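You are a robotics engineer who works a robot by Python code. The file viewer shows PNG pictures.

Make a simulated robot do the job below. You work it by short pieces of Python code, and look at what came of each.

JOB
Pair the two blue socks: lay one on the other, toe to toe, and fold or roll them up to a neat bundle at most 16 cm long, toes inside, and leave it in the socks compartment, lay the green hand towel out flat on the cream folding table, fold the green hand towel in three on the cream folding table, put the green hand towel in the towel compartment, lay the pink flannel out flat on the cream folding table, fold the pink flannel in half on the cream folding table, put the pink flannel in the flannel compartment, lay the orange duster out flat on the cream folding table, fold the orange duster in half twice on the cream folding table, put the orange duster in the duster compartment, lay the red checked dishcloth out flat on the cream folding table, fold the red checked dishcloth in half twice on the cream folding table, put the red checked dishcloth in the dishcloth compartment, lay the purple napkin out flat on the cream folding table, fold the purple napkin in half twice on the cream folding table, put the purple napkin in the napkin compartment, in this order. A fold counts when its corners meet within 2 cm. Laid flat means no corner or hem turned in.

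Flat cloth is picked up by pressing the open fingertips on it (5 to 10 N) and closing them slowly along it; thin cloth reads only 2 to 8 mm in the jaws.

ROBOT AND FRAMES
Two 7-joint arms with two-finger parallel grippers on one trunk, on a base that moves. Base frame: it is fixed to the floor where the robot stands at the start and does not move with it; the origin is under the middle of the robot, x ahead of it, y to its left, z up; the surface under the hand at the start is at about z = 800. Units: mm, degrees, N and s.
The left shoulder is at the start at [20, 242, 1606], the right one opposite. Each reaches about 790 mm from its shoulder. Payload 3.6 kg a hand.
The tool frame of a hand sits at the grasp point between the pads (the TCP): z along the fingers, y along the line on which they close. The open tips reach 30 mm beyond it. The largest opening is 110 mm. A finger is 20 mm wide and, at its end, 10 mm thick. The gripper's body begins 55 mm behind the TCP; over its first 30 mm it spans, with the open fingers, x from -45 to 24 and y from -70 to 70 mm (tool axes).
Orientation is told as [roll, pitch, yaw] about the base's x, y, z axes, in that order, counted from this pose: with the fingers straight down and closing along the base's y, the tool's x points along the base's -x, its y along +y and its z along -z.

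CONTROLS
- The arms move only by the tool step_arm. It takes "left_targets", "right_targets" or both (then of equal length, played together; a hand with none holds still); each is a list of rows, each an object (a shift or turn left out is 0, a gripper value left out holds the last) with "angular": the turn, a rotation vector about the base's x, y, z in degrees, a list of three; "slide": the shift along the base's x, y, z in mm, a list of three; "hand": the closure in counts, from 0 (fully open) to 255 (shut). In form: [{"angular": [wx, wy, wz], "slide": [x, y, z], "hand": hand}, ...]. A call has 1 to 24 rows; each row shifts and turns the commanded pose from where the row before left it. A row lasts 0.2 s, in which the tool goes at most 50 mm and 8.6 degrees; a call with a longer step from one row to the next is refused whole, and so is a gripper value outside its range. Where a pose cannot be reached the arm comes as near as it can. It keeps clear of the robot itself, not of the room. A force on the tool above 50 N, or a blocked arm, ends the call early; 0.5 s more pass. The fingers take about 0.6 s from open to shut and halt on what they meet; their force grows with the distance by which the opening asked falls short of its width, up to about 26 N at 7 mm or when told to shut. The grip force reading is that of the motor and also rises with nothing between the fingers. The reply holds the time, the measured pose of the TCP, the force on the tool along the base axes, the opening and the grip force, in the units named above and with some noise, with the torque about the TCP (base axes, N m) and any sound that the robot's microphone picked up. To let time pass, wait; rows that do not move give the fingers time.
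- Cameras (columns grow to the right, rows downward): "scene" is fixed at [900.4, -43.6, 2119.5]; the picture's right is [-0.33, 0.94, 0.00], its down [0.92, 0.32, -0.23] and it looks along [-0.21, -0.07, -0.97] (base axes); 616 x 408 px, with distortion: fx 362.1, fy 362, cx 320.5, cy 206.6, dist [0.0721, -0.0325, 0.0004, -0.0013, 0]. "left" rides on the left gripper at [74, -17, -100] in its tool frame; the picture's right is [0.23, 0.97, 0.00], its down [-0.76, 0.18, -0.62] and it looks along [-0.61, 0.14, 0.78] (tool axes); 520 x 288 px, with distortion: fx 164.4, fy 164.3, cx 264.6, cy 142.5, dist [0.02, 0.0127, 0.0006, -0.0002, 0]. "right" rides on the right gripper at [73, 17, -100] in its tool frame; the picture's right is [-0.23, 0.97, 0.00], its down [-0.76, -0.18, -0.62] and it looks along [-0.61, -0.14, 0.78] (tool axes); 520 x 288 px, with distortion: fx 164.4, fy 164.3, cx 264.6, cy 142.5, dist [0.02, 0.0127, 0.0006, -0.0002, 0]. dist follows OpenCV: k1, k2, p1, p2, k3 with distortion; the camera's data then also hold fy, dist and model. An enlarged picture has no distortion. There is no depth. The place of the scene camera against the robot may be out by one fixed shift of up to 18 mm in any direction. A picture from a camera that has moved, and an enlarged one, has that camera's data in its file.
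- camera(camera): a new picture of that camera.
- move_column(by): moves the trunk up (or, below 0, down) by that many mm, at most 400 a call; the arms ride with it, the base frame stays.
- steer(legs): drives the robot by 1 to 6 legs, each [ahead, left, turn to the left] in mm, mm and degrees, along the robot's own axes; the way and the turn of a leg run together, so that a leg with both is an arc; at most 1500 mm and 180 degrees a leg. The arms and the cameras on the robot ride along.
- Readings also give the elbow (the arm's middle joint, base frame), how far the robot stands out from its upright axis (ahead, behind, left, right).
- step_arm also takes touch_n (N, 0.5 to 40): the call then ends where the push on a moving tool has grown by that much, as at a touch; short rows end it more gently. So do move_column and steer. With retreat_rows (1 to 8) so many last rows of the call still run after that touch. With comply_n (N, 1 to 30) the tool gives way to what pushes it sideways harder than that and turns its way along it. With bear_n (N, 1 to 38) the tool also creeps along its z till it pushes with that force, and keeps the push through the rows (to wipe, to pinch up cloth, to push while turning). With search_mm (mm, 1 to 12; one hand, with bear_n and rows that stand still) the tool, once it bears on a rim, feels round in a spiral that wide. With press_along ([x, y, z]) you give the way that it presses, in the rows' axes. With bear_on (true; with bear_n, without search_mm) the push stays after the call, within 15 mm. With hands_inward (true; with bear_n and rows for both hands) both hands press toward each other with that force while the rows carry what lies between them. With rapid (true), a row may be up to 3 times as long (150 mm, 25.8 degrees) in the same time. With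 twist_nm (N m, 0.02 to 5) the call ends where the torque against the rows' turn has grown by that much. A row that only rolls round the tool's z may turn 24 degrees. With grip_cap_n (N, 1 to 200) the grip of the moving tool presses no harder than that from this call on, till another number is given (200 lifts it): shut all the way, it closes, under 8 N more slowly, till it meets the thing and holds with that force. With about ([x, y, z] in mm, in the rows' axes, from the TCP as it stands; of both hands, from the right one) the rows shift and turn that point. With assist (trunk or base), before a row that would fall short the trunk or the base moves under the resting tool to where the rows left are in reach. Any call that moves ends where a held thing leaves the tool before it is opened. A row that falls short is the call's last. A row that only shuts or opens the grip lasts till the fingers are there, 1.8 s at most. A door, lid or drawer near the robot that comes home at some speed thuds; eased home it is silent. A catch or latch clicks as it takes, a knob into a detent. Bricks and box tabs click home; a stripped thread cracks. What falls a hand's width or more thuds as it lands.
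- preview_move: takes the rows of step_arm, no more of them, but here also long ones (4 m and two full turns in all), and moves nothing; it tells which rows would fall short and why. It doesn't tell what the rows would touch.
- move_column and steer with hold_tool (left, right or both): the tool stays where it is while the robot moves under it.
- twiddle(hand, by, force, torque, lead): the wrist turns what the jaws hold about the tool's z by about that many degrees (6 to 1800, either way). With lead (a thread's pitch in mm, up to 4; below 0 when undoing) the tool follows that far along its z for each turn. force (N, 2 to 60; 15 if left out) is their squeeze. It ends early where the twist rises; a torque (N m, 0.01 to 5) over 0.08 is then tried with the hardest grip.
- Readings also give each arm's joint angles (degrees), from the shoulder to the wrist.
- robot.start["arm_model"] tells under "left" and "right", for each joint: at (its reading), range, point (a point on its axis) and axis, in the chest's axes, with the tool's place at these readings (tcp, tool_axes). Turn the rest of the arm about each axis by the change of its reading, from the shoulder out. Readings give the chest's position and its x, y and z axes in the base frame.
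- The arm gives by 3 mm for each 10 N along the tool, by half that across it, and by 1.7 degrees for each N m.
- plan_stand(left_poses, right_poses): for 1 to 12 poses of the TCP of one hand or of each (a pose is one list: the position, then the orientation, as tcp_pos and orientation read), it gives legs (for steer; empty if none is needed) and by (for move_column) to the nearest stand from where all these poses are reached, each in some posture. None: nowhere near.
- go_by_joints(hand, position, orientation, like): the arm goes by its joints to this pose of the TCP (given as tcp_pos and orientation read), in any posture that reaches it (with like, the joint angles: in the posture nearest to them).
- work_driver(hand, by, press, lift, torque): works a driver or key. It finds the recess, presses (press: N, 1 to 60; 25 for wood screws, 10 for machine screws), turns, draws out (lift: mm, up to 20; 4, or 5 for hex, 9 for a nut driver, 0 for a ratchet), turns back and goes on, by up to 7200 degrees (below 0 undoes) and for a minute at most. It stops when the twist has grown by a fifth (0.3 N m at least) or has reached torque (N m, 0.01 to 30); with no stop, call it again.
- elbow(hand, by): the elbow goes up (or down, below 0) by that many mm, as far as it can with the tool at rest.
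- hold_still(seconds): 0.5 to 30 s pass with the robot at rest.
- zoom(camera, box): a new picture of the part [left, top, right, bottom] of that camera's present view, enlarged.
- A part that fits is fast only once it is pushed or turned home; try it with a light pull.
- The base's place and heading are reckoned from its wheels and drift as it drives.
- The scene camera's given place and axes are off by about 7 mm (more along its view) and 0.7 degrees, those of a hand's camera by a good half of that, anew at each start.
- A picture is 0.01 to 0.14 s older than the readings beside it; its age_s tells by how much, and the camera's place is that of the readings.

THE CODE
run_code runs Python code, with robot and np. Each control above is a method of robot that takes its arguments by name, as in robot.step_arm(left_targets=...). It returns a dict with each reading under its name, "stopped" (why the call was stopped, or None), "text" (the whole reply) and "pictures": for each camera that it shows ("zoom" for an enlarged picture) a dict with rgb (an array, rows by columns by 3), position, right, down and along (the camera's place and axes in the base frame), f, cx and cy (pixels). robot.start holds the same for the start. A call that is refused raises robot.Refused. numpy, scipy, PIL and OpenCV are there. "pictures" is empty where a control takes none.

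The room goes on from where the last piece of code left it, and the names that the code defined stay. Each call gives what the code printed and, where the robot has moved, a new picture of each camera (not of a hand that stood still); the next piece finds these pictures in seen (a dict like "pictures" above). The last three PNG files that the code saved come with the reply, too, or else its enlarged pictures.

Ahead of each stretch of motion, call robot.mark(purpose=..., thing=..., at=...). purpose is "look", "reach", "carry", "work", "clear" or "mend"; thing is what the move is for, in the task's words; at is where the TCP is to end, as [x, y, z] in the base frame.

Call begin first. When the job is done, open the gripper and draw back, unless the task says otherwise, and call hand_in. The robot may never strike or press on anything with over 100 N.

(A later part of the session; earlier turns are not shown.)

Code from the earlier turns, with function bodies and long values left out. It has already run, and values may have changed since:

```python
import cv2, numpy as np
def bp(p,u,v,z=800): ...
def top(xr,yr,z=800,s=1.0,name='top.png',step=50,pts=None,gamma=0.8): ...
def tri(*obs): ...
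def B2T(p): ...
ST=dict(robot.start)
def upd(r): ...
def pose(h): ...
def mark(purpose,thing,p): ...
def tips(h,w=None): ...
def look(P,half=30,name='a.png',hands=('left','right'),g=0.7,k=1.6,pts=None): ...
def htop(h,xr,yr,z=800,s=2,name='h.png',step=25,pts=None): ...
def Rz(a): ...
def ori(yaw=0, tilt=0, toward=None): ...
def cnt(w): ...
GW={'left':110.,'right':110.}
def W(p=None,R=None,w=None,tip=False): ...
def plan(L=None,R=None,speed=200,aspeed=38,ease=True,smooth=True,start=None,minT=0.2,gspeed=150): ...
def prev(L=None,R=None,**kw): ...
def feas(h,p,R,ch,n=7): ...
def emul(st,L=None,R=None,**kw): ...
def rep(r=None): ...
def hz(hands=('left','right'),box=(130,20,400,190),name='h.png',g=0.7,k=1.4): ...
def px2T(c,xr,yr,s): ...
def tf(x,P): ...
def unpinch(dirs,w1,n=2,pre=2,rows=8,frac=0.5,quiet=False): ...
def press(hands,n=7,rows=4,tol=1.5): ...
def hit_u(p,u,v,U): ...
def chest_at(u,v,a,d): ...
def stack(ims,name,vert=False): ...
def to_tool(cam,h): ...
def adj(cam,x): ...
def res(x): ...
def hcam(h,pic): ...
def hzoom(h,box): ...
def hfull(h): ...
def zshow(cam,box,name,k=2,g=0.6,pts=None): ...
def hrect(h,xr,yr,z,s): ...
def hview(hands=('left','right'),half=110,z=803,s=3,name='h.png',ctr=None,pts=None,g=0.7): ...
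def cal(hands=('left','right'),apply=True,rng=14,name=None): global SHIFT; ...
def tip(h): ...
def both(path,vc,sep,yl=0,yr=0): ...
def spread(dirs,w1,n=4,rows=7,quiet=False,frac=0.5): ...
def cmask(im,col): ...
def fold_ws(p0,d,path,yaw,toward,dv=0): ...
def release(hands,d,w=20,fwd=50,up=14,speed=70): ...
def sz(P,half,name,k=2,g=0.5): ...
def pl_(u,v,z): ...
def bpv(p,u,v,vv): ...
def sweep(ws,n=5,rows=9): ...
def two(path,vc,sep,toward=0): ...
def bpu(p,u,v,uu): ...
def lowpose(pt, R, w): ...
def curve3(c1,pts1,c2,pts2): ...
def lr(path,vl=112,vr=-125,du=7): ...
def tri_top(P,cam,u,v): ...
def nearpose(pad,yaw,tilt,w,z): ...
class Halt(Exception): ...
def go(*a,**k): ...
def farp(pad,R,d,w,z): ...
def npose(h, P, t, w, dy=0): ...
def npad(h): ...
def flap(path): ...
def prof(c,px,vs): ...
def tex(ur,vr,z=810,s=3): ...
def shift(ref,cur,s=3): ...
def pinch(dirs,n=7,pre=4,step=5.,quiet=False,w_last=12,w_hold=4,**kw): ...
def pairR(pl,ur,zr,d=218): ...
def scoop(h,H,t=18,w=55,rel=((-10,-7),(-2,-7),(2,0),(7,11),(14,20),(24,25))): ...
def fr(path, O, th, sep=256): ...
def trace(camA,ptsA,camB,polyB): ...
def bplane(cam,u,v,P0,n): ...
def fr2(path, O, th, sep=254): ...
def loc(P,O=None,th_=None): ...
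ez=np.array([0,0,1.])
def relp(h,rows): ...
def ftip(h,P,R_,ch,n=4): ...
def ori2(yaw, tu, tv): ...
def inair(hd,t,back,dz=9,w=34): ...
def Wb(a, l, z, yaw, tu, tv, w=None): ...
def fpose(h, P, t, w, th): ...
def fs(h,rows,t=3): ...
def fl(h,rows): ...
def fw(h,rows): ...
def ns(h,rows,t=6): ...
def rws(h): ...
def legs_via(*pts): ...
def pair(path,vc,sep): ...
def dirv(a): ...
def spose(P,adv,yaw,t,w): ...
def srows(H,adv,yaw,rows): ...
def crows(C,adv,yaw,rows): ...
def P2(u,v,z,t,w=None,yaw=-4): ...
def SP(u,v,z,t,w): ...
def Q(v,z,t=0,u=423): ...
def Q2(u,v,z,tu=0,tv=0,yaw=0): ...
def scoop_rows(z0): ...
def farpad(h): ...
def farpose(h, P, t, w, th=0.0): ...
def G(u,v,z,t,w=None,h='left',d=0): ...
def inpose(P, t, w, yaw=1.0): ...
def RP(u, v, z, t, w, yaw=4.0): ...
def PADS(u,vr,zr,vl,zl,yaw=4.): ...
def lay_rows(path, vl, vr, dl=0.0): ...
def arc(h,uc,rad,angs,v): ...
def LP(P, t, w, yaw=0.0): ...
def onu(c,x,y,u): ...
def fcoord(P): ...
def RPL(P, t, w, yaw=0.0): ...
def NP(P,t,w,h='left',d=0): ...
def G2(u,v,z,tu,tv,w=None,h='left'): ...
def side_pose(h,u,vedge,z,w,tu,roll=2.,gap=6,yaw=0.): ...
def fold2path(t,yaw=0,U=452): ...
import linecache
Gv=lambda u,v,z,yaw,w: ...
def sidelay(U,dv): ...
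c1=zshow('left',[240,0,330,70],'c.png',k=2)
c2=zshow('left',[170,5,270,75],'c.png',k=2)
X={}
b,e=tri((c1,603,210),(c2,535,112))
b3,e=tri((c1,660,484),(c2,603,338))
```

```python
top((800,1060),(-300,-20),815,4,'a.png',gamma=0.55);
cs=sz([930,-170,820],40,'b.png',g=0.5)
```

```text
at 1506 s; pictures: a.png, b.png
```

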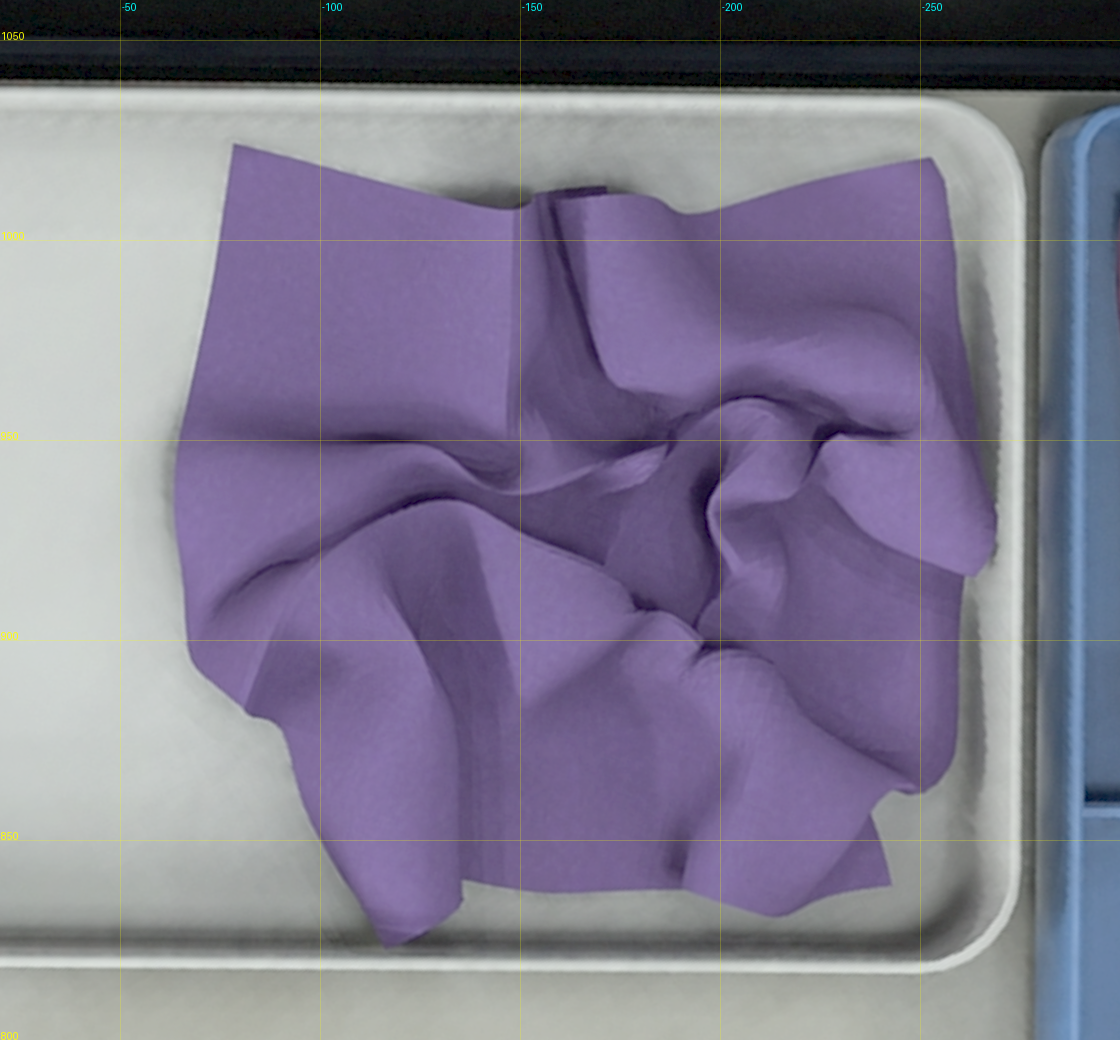

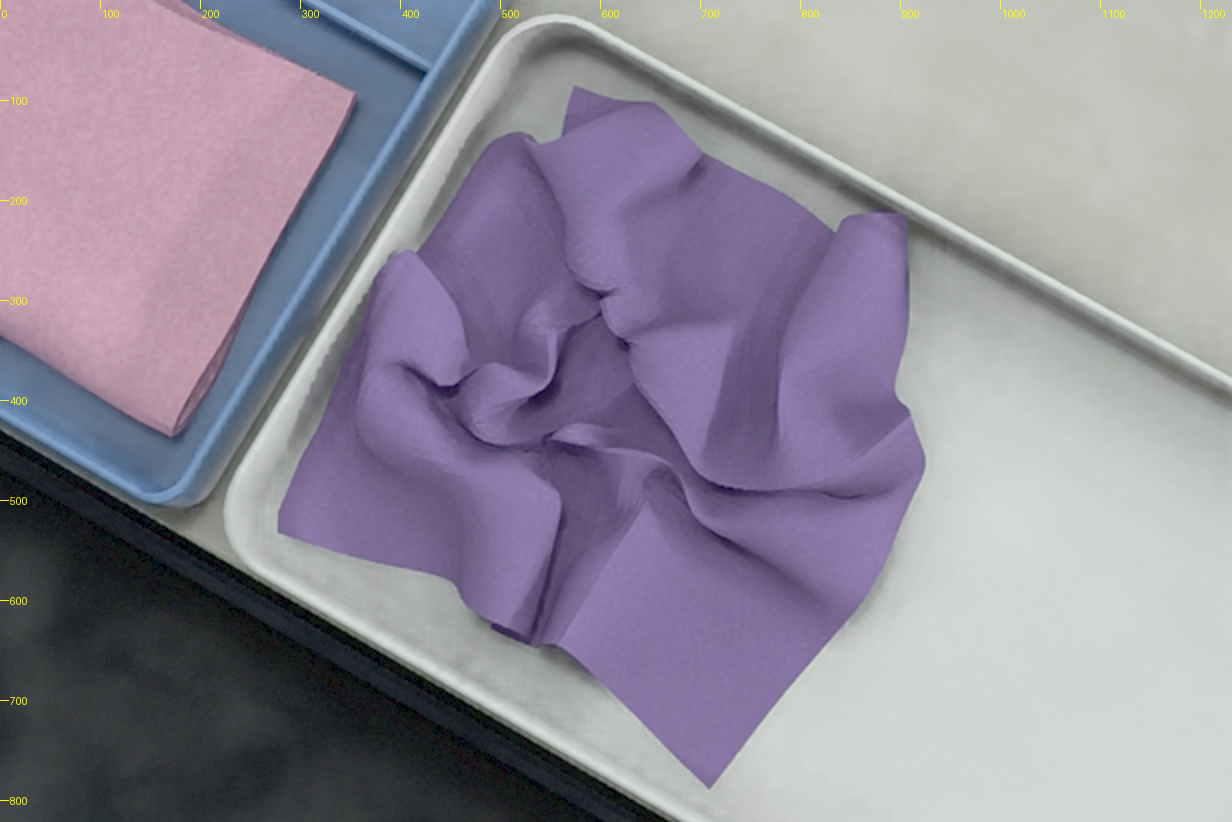

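```python
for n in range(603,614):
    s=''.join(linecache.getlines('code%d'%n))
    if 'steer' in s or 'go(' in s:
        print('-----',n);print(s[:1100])
for st in [(178,-170,0,480),(190,-170,0,480),(190,-130,0,480)]:
    for t in (6,10,14):
        print(st,t,emul(st,[side_pose('left',835,-90,900,36,t+6),side_pose('left',845,-90,805,36,t)],[side_pose('right',835,-255,900,36,t+6),side_pose('right',850,-255,805,36,t)])[:150])
```

```text
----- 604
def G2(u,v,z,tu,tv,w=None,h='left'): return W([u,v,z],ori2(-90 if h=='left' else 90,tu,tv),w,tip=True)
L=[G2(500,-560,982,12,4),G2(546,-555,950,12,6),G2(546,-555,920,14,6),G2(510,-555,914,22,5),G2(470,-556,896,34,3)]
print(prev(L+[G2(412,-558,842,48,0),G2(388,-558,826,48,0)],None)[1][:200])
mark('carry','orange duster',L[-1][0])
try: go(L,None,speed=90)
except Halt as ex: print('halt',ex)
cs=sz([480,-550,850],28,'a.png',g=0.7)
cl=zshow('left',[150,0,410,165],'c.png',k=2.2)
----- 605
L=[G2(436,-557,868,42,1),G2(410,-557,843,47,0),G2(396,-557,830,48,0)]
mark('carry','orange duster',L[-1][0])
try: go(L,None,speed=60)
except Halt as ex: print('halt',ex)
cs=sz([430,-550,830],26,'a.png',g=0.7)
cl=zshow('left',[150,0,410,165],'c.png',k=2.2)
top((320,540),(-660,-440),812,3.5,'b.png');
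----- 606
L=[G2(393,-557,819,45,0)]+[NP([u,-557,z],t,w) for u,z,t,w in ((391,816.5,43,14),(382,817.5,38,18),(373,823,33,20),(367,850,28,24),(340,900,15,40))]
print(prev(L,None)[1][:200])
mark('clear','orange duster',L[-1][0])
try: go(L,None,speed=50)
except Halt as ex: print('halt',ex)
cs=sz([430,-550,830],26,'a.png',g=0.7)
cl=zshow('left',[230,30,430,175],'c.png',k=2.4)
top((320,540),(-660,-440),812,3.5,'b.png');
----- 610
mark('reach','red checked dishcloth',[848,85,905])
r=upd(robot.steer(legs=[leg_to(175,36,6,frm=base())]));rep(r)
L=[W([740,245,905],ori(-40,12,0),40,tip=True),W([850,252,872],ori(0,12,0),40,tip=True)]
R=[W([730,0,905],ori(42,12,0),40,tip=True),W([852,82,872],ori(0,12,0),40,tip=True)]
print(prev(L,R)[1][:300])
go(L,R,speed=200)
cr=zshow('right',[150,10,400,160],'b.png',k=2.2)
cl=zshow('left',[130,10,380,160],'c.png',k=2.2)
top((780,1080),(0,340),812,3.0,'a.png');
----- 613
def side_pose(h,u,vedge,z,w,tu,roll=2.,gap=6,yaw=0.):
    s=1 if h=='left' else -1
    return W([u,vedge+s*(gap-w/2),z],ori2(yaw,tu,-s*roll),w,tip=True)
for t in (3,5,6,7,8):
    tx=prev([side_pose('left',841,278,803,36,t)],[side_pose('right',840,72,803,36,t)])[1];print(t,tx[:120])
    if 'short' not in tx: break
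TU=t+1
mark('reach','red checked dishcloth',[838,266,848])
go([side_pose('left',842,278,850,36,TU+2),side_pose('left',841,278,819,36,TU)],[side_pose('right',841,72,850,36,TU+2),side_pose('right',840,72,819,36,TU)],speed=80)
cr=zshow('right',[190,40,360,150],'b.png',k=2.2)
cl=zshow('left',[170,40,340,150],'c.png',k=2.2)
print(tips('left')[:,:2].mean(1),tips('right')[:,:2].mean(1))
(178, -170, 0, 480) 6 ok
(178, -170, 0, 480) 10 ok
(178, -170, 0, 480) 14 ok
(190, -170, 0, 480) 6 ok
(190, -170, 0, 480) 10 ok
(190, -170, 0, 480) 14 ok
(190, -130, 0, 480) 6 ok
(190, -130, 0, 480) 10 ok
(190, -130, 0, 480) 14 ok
at 1506 s; pictures: scene
```

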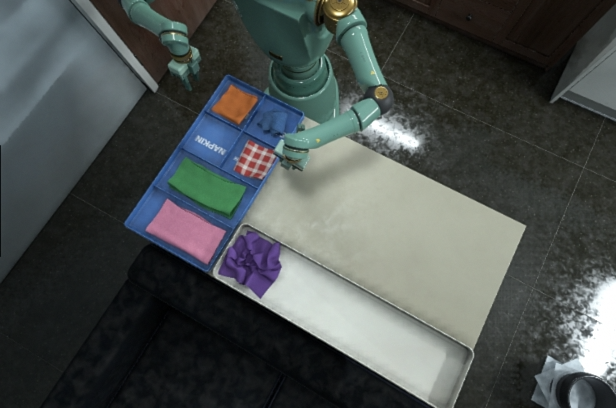

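```python
mark('reach','purple napkin',[848,-245,905])
r=upd(robot.steer(legs=legs_via((80,-310,0.3),(178,-165,0))));rep(r)
L=[W([770,30,900],ori(0,12,-30),40,tip=True),W([846,-62,880],ori(0,12,0),40,tip=True)]
R=[W([730,-290,905],ori(42,12,0),40,tip=True),W([848,-240,885],ori(0,12,0),40,tip=True)]
print(prev(L,R)[1][:300])
go(L,R,speed=200)
cr=zshow('right',[150,10,400,160],'b.png',k=2.2)
cl=zshow('left',[110,10,330,160],'c.png',k=2.2)
top((780,1060),(-300,-20),815,3.5,'a.png',gamma=0.55);
```

```text
L [722.  130.9 928.7] [-14.   -0.2  -0.4] w 39.8 gf 0.0 F [-0.4  0.  -0.5] elb [ 472.  323. 1106.] q [  95   55  -83   91  129 -101   66]
R [ 615.  -338.3  929.2] [-10.2   0.1  91.1] w 40.9 gf 0.0 F [0.5 1.  0.3] elb [ 495. -606. 1043.] q [  78   46  -65  129  118 -130   31]
t 1509.6 base [ 178.1 -165.     0.3] chest [ 252.3 -159.8 1130. ] bow 11.7 [-244.0, 519.0]
every row is in reach
L [836.6 -59.8 909.9] [ -0.1 -11.9   0.4] w 39.8 gf 0.1 F [ 0.1  0.7 -0.2] elb [ 577.  126. 1104.] q [ 97  13 -87  60 106 -97  77]
R [ 840.  -239.4  915.5] [ -0.3 -12.1  -0.1] w 40.9 gf 0.1 F [ 0.3  0.7 -0.3] elb [ 582. -425. 1069.] q [  89   10  -69   59   96 -110   80]
t 1512.8 base [ 177.9 -165.2    0.3] chest [ 251.4 -158.  1131.3] bow 11.7 [-244.0, 519.0]
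at 1513 s; pictures: scene, right, left, b.png, c.png, a.png
```

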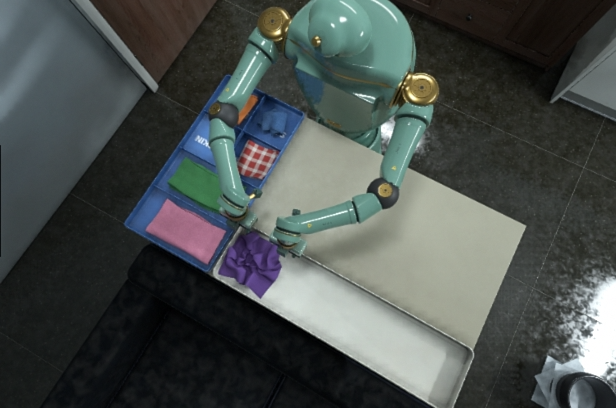

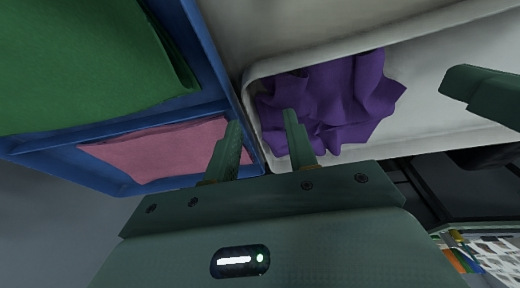

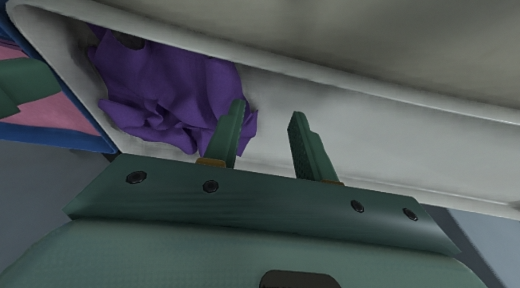

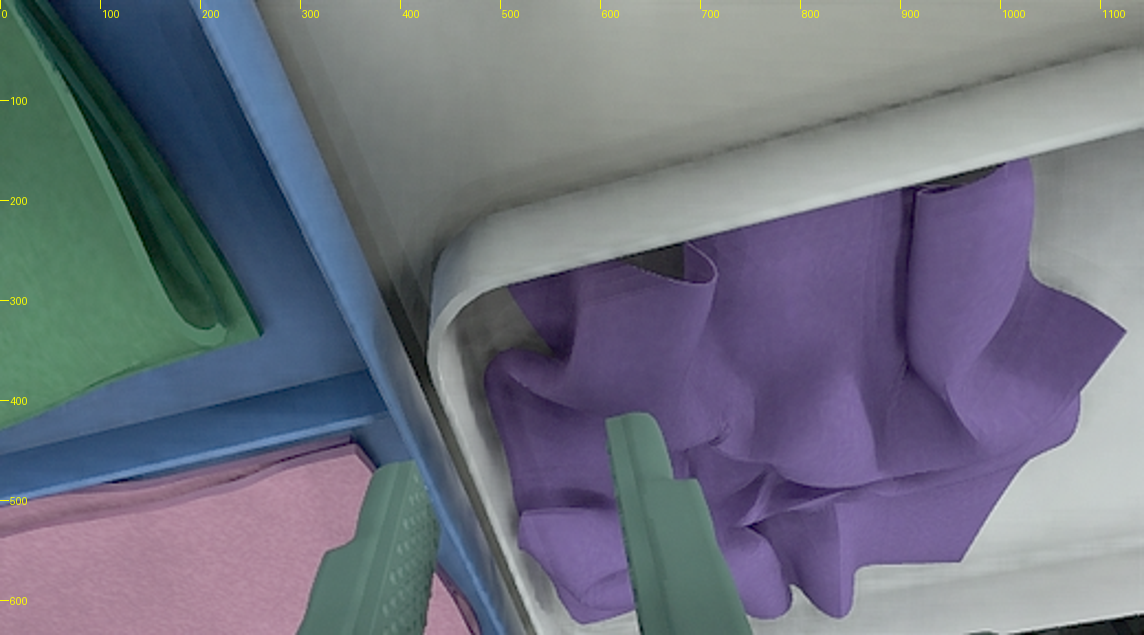

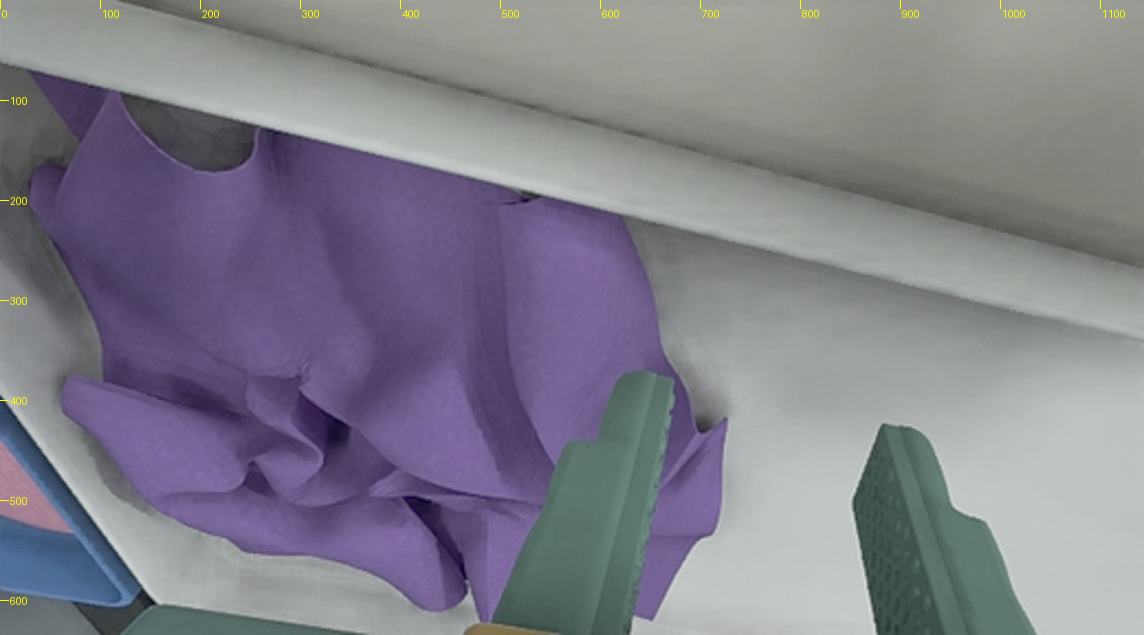

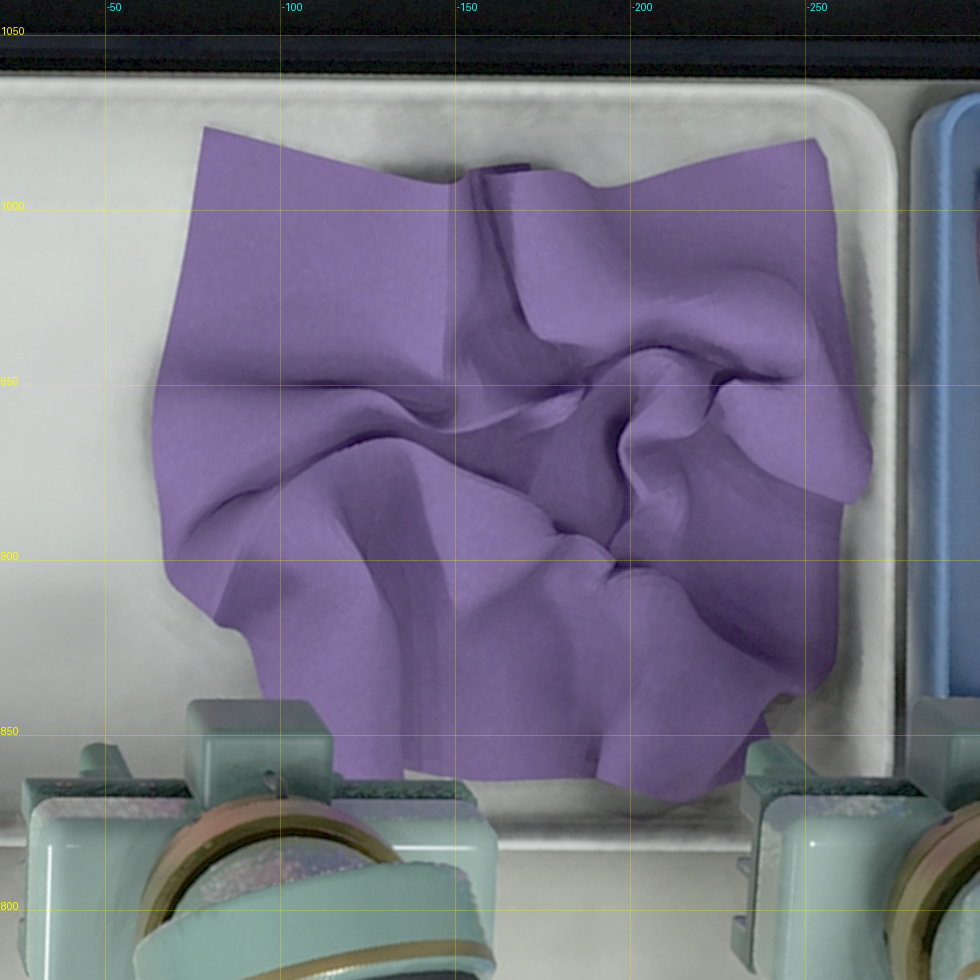

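```python
print('tip',tri((cr,1125,331),(cl,726,418)),tri_top([882,-81,815],cr,1125,331),tri_top([882,-81,815],cl,726,418))
print('farleft',tri((cr,961,561),(cl,652,619)),tri_top([1024,-78,815],cl,652,619))
print('roll',tri((cr,918,190),(cl,503,203)))
cr2=zshow('right',[330,35,420,105],'b.png',k=2.2,g=0.45)
cl2=zshow('left',[180,40,280,125],'c.png',k=2.2,g=0.45)
cr3=zshow('right',[240,55,320,110],'a.png',k=2.2,g=0.45)
```

```text
tip (array([897.2, -64.9, 815.7]), array([3.8, 3.8])) (array([883.5, -79.3, 835.6]), 1.6) (array([880.7, -72.4, 832.9]), 6.4)
farleft (array([1034.7,  -73.9,  798.1]), array([0.5, 0.5])) (array([1024.6,  -76.7,  805. ]), 2.6)
roll (array([ 844.4, -131.5,  811. ]), array([0., 0.]))
at 1513 s; pictures: b.png, c.png, a.png
```

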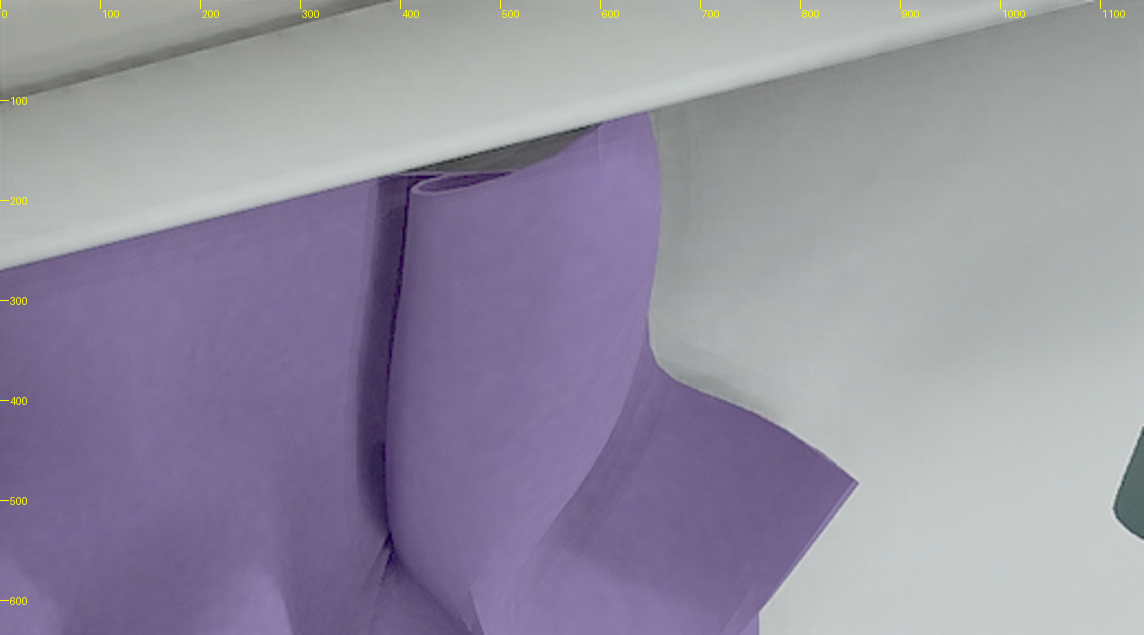

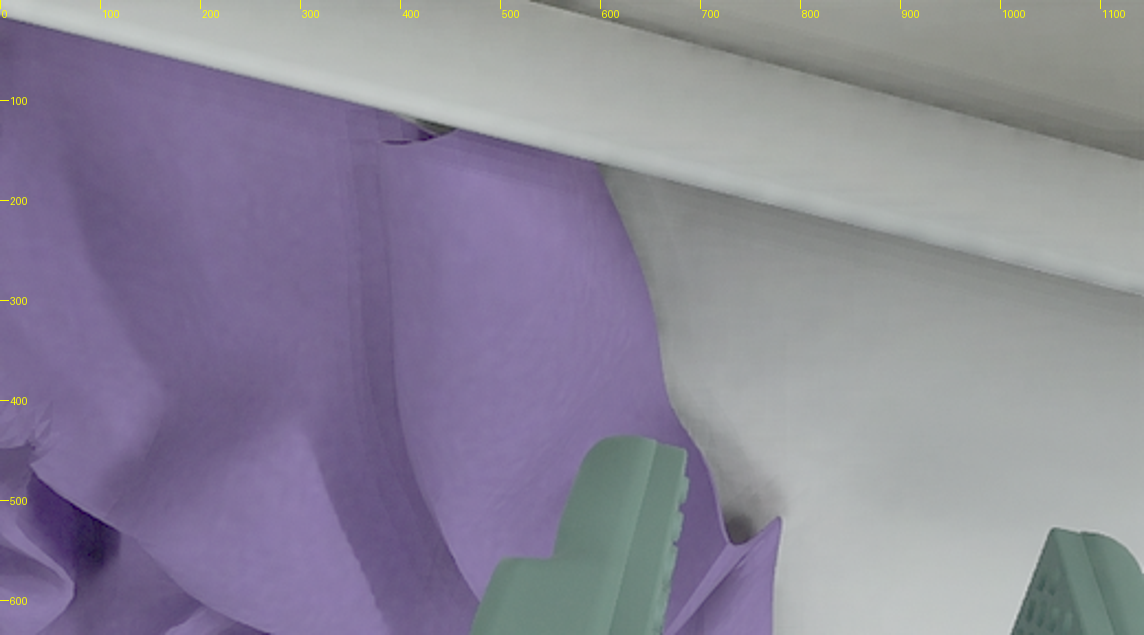

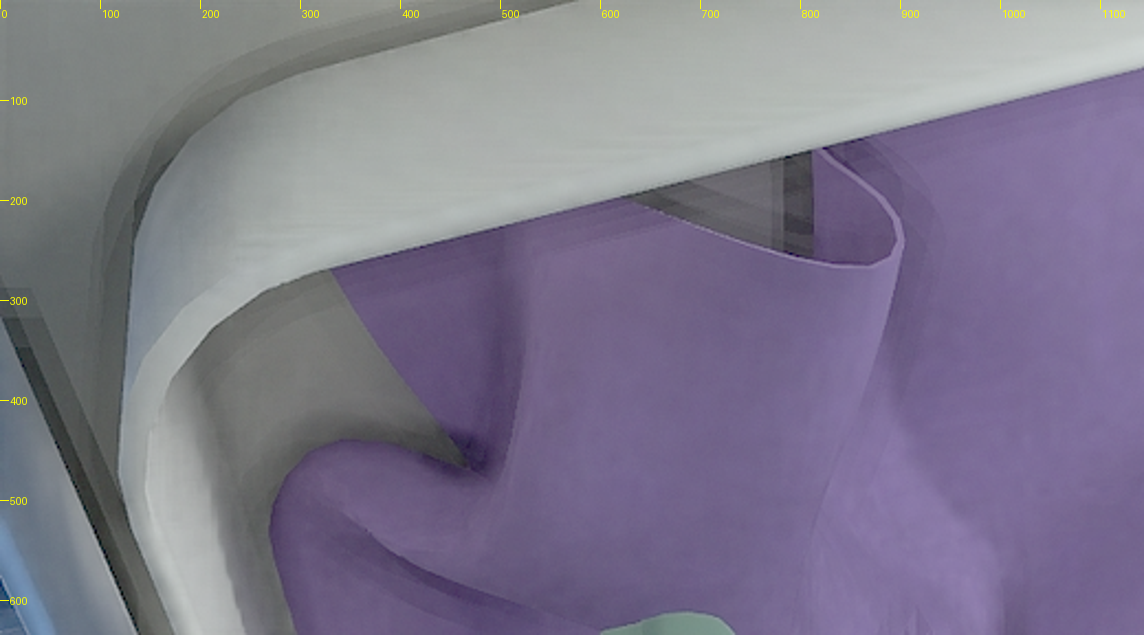

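```python
print(cl['position'],cr['position'])
for z in (808,814,820): print(z,'S L',bp(cl2,383,141,z),'S R',bp(cr2,412,190,z))
for z in (806,812): print(z,'left hem',[bp(cl2,*p,z).round(0).tolist() for p in ((600,165),(635,245),(657,320),(668,400))],[bp(cr2,*p,z).round(0).tolist() for p in ((648,112),(661,205),(648,320))])
print('rim L',[bp(cl2,*p,845).round(0).tolist() for p in ((200,65),(600,163),(900,235))])
print('rim R',[bp(cr3,*p,845).round(0).tolist() for p in ((800,152),(330,268),(250,295),(180,360),(148,440),(150,520),(190,634))])
print('right hem',bp(cr3,330,268,806),bp(cr3,475,470,806))
print('arch',tri((cr3,860,267),(cl,212,172)))
cs=sz([845,-150,815],14,'a.png',g=0.45)
```

```text
[751.7 -79.9 989.6] [ 741.2 -220.3  998.3]
808 S L [ 846.2 -133.1  808. ] S R [ 847.1 -129.9  808. ]
814 S L [ 843.  -131.4  814. ] S R [ 843.8 -132.8  814. ]
820 S L [ 839.9 -129.6  820. ] S R [ 840.5 -135.6  820. ]
806 left hem [[843.0, -102.0, 806.0], [854.0, -96.0, 806.0], [866.0, -91.0, 806.0], [880.0, -87.0, 806.0]] [[846.0, -102.0, 806.0], [858.0, -97.0, 806.0], [875.0, -94.0, 806.0]]
812 left hem [[840.0, -102.0, 812.0], [850.0, -95.0, 812.0], [862.0, -91.0, 812.0], [876.0, -87.0, 812.0]] [[842.0, -106.0, 812.0], [855.0, -101.0, 812.0], [871.0, -98.0, 812.0]]
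rim L [[823.0, -142.0, 845.0], [823.0, -98.0, 845.0], [823.0, -62.0, 845.0]]
rim R [[824.0, -198.0, 845.0], [824.0, -238.0, 845.0], [825.0, -246.0, 845.0], [829.0, -253.0, 845.0], [836.0, -259.0, 845.0], [845.0, -261.0, 845.0], [859.0, -262.0, 845.0]]
right hem [ 845.6 -242.8  806. ] [ 874.4 -232.7  806. ]
arch (array([ 846. , -190.9,  827.4]), array([0.7, 0.7]))
at 1513 s; pictures: a.png
```

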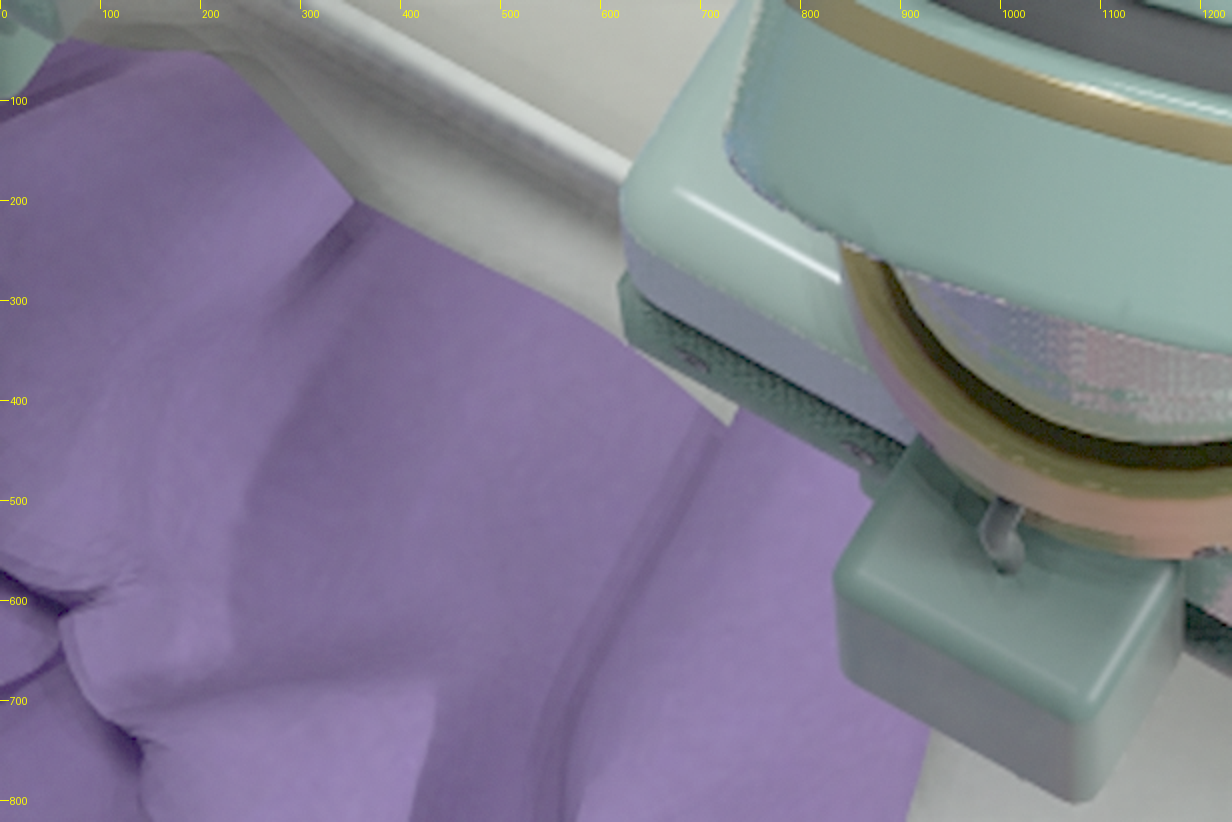

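```python
yw=20.;n_=dirv(90+yw);H=np.array([848,-99.5,0])
def lp(z,w=30,tu=6,gap=5,roll=2.):
    c=H+n_*(gap-w/2)+ez*z
    d=np.tan(np.radians(tu))*dirv(yw)-np.tan(np.radians(roll))*n_*(-1)*(-1)
    return W(c,ori(yw,np.degrees(np.arctan(np.linalg.norm(d))),np.degrees(np.arctan2(d[1],d[0]))),w,tip=True)
L=[lp(856,32,9),lp(824,30,6)]
R=[W([846,-262,890],ori2(0,11,4),34,tip=True),W([846,-268,892],ori2(0,11,6),32,tip=True)]
print(prev(L+[lp(805)],R+[R[-1]])[1][:300])
mark('reach','purple napkin',lp(806)[0])
go(L,R,speed=80)
print(tips('left')[:,:2].mean(1))
cl=zshow('left',[170,40,340,150],'c.png',k=2.2,g=0.5)
cr=zshow('right',[330,20,520,130],'b.png',k=2.2,g=0.5)
```

```text
every row is in reach
L [ 851.  -110.4  854.7] [-2.1 -6.1 19.9] w 30.5 gf 0.1 F [-0.3 -0.6  0.1] elb [ 569.   13. 1079.] q [ 92  -8 -86  24 106 -93  80]
R [ 840.1 -272.6  920.8] [  6.1 -10.7  -0.5] w 32.9 gf 0.1 F [-0.3  1.1  0. ] elb [ 573. -459. 1061.] q [  87   16  -65   62  100 -108   76]
t 1515.5 base [ 177.9 -165.2    0.3] chest [ 251.4 -158.1 1131.3] bow 11.7 [-244.0, 519.0]
[[ 859.5 -124.7  825.4]
 [ 849.2  -96.   824.3]]
at 1516 s; pictures: scene, right, left, c.png, b.png
```

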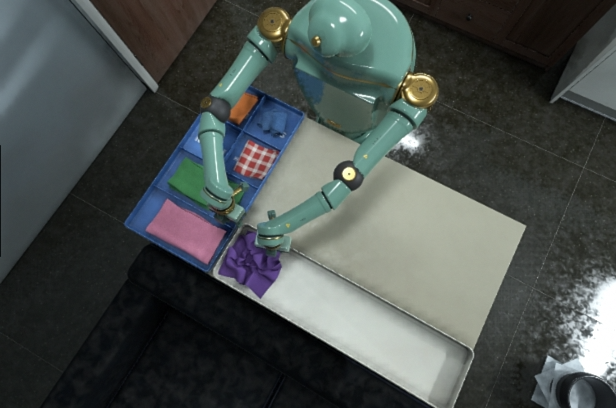

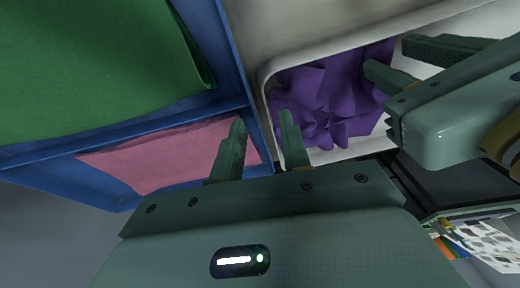

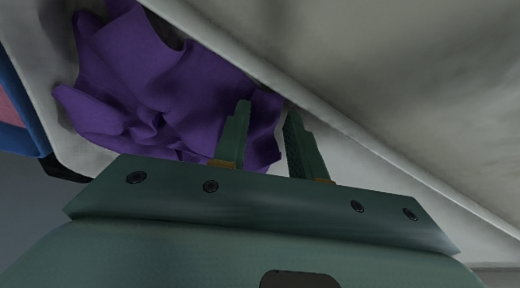

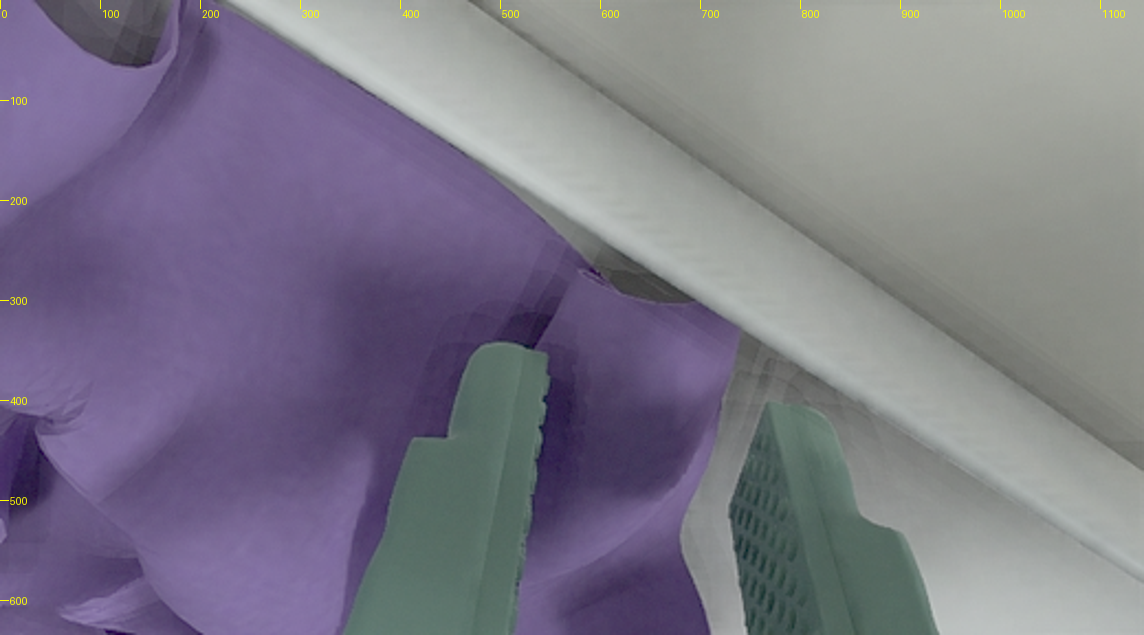

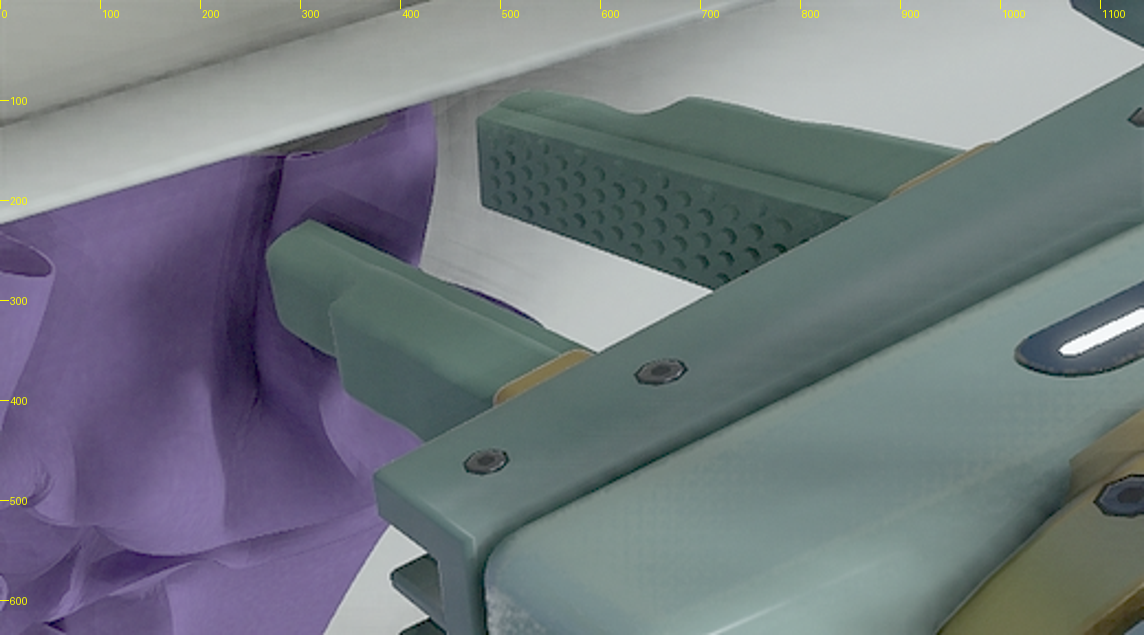

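```python
H=np.array([845,-100.5,0])
mark('work','purple napkin',lp(806)[0])
go([lp(809,28,6,gap=5)],None,speed=35,quiet=True)
r=press(['left'],n=5,rows=2)
print(tips('left')[:,:2].mean(1),B2T(ST['left_contact_force']))
cl=zshow('left',[200,60,340,150],'a.png',k=2.2,g=0.5)
r=pinch({'left':n_*0.2},n=5,pre=0,step=4)
cl=zshow('left',[200,60,340,150],'c.png',k=2.2,g=0.5)
cr=zshow('right',[330,20,450,100],'b.png',k=2.2,g=0.5)
```

```text
[[ 853.  -122.6  806. ]
 [ 843.4  -95.5  804.9]] [0.6 0.5 5. ]
L [ 845.3 -107.4  836.3] [-1.9 -6.  19.9] w 11.2 gf 26.8 F [ 0.9 -0.4  5.8] elb [ 571.   27. 1070.] q [ 90  -6 -86  28 104 -92  82]
R [ 839.7 -272.5  921.1] [  6.1 -10.7  -0.5] w 32.9 gf 0.0 F [ 0.6 -0.1 -0.8] elb [ 572. -462. 1064.] q [  87   16  -65   62  100 -108   76]
t 1520.2 base [ 177.9 -165.2    0.3] chest [ 250.9 -158.1 1131.4] bow 11.7 [-244.0, 519.0]
at 1520 s; pictures: scene, left, a.png, c.png, b.png
```

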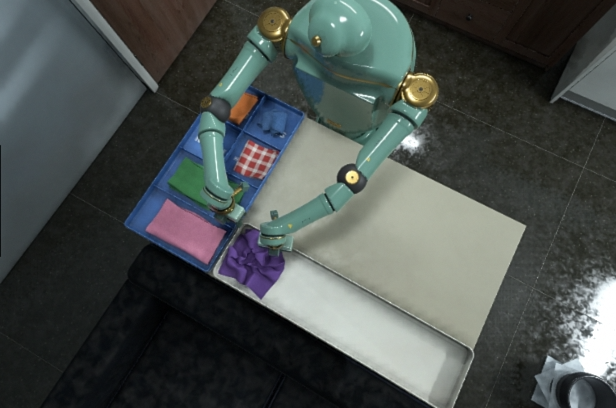

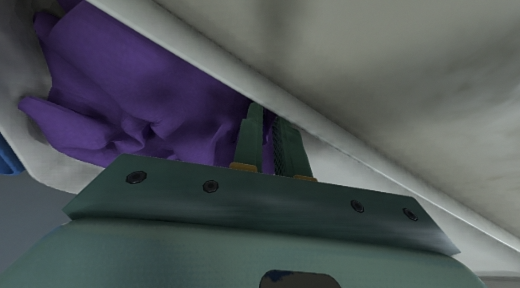

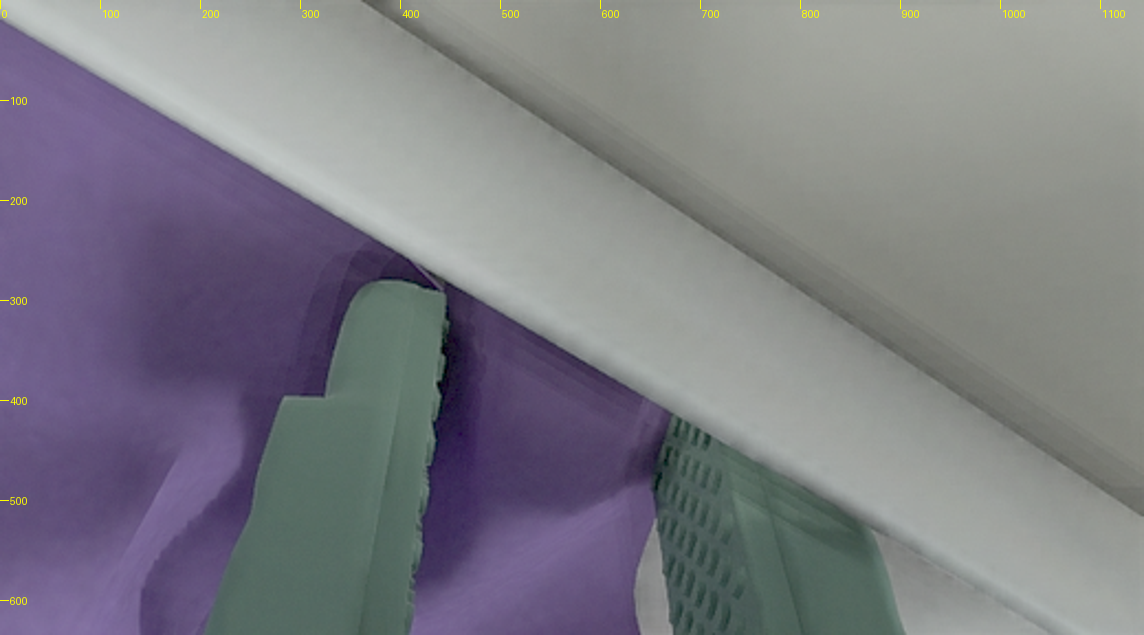

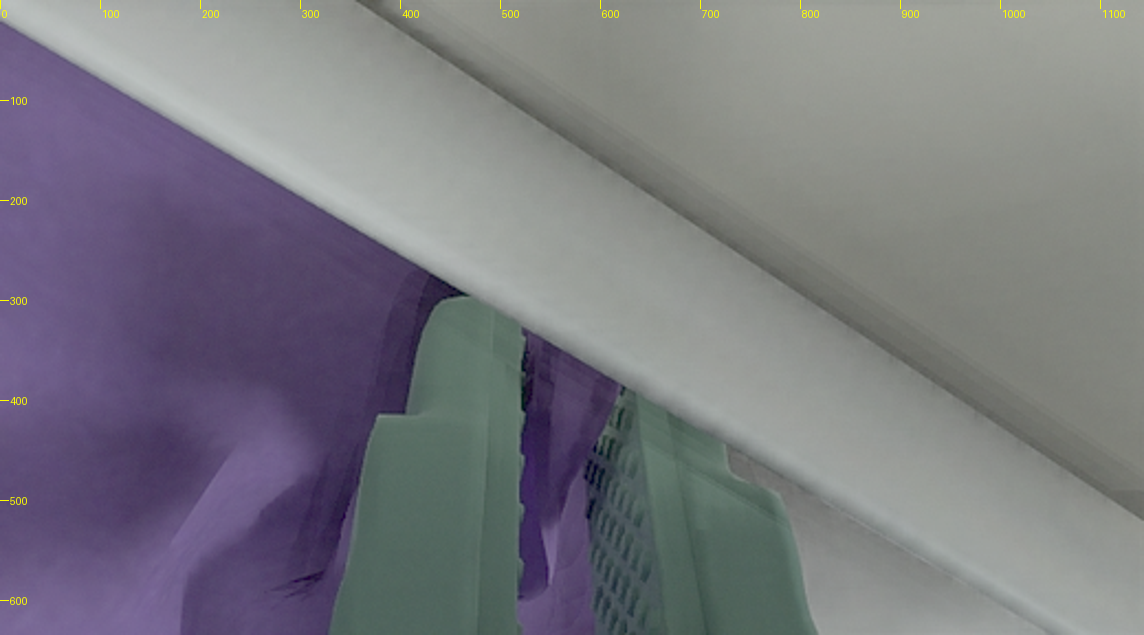

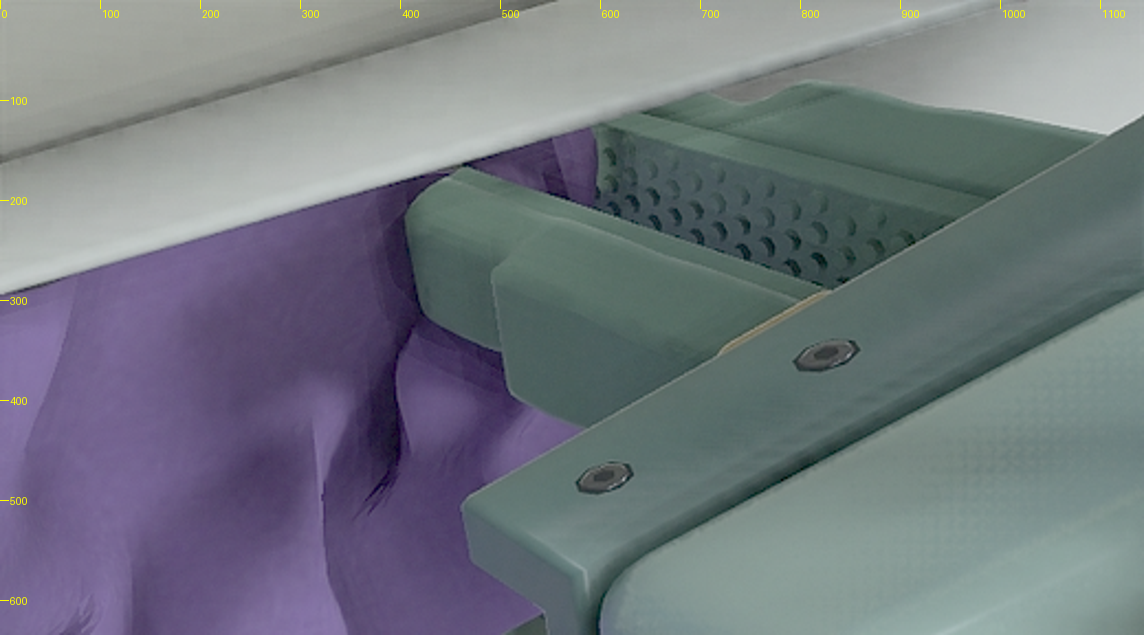

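```python
GW['left']=0
p=tip('left')
mark('carry','purple napkin',[850,-50,866])
try: go([W(p+[1,2,10],pose('left')[1],tip=True),W([850,-85,828],ori(12,7,12),tip=True)],None,speed=45)
except Halt as ex: print('halt',ex)
cl=zshow('left',[180,50,340,160],'c.png',k=2.2,g=0.5)
cr=zshow('right',[250,20,450,140],'b.png',k=2.2,g=0.5)
```

```text
L [846.4 -86.6 855. ] [ 0.1 -7.2 11.9] w 10.5 gf 25.9 F [-0.1 -0.8  0. ] elb [ 576.   57. 1076.] q [ 92   0 -86  38 104 -96  79]
R [ 840.1 -272.8  920.8] [  6.1 -10.7  -0.5] w 32.9 gf 0.1 F [-0.6 -0.3 -0.3] elb [ 574. -460. 1064.] q [  87   16  -65   62  100 -108   76]
t 1521.7 base [ 177.9 -165.2    0.3] chest [ 251.4 -158.3 1131.3] bow 11.7 [-244.0, 519.0]
at 1522 s; pictures: scene, left, c.png, b.png
```

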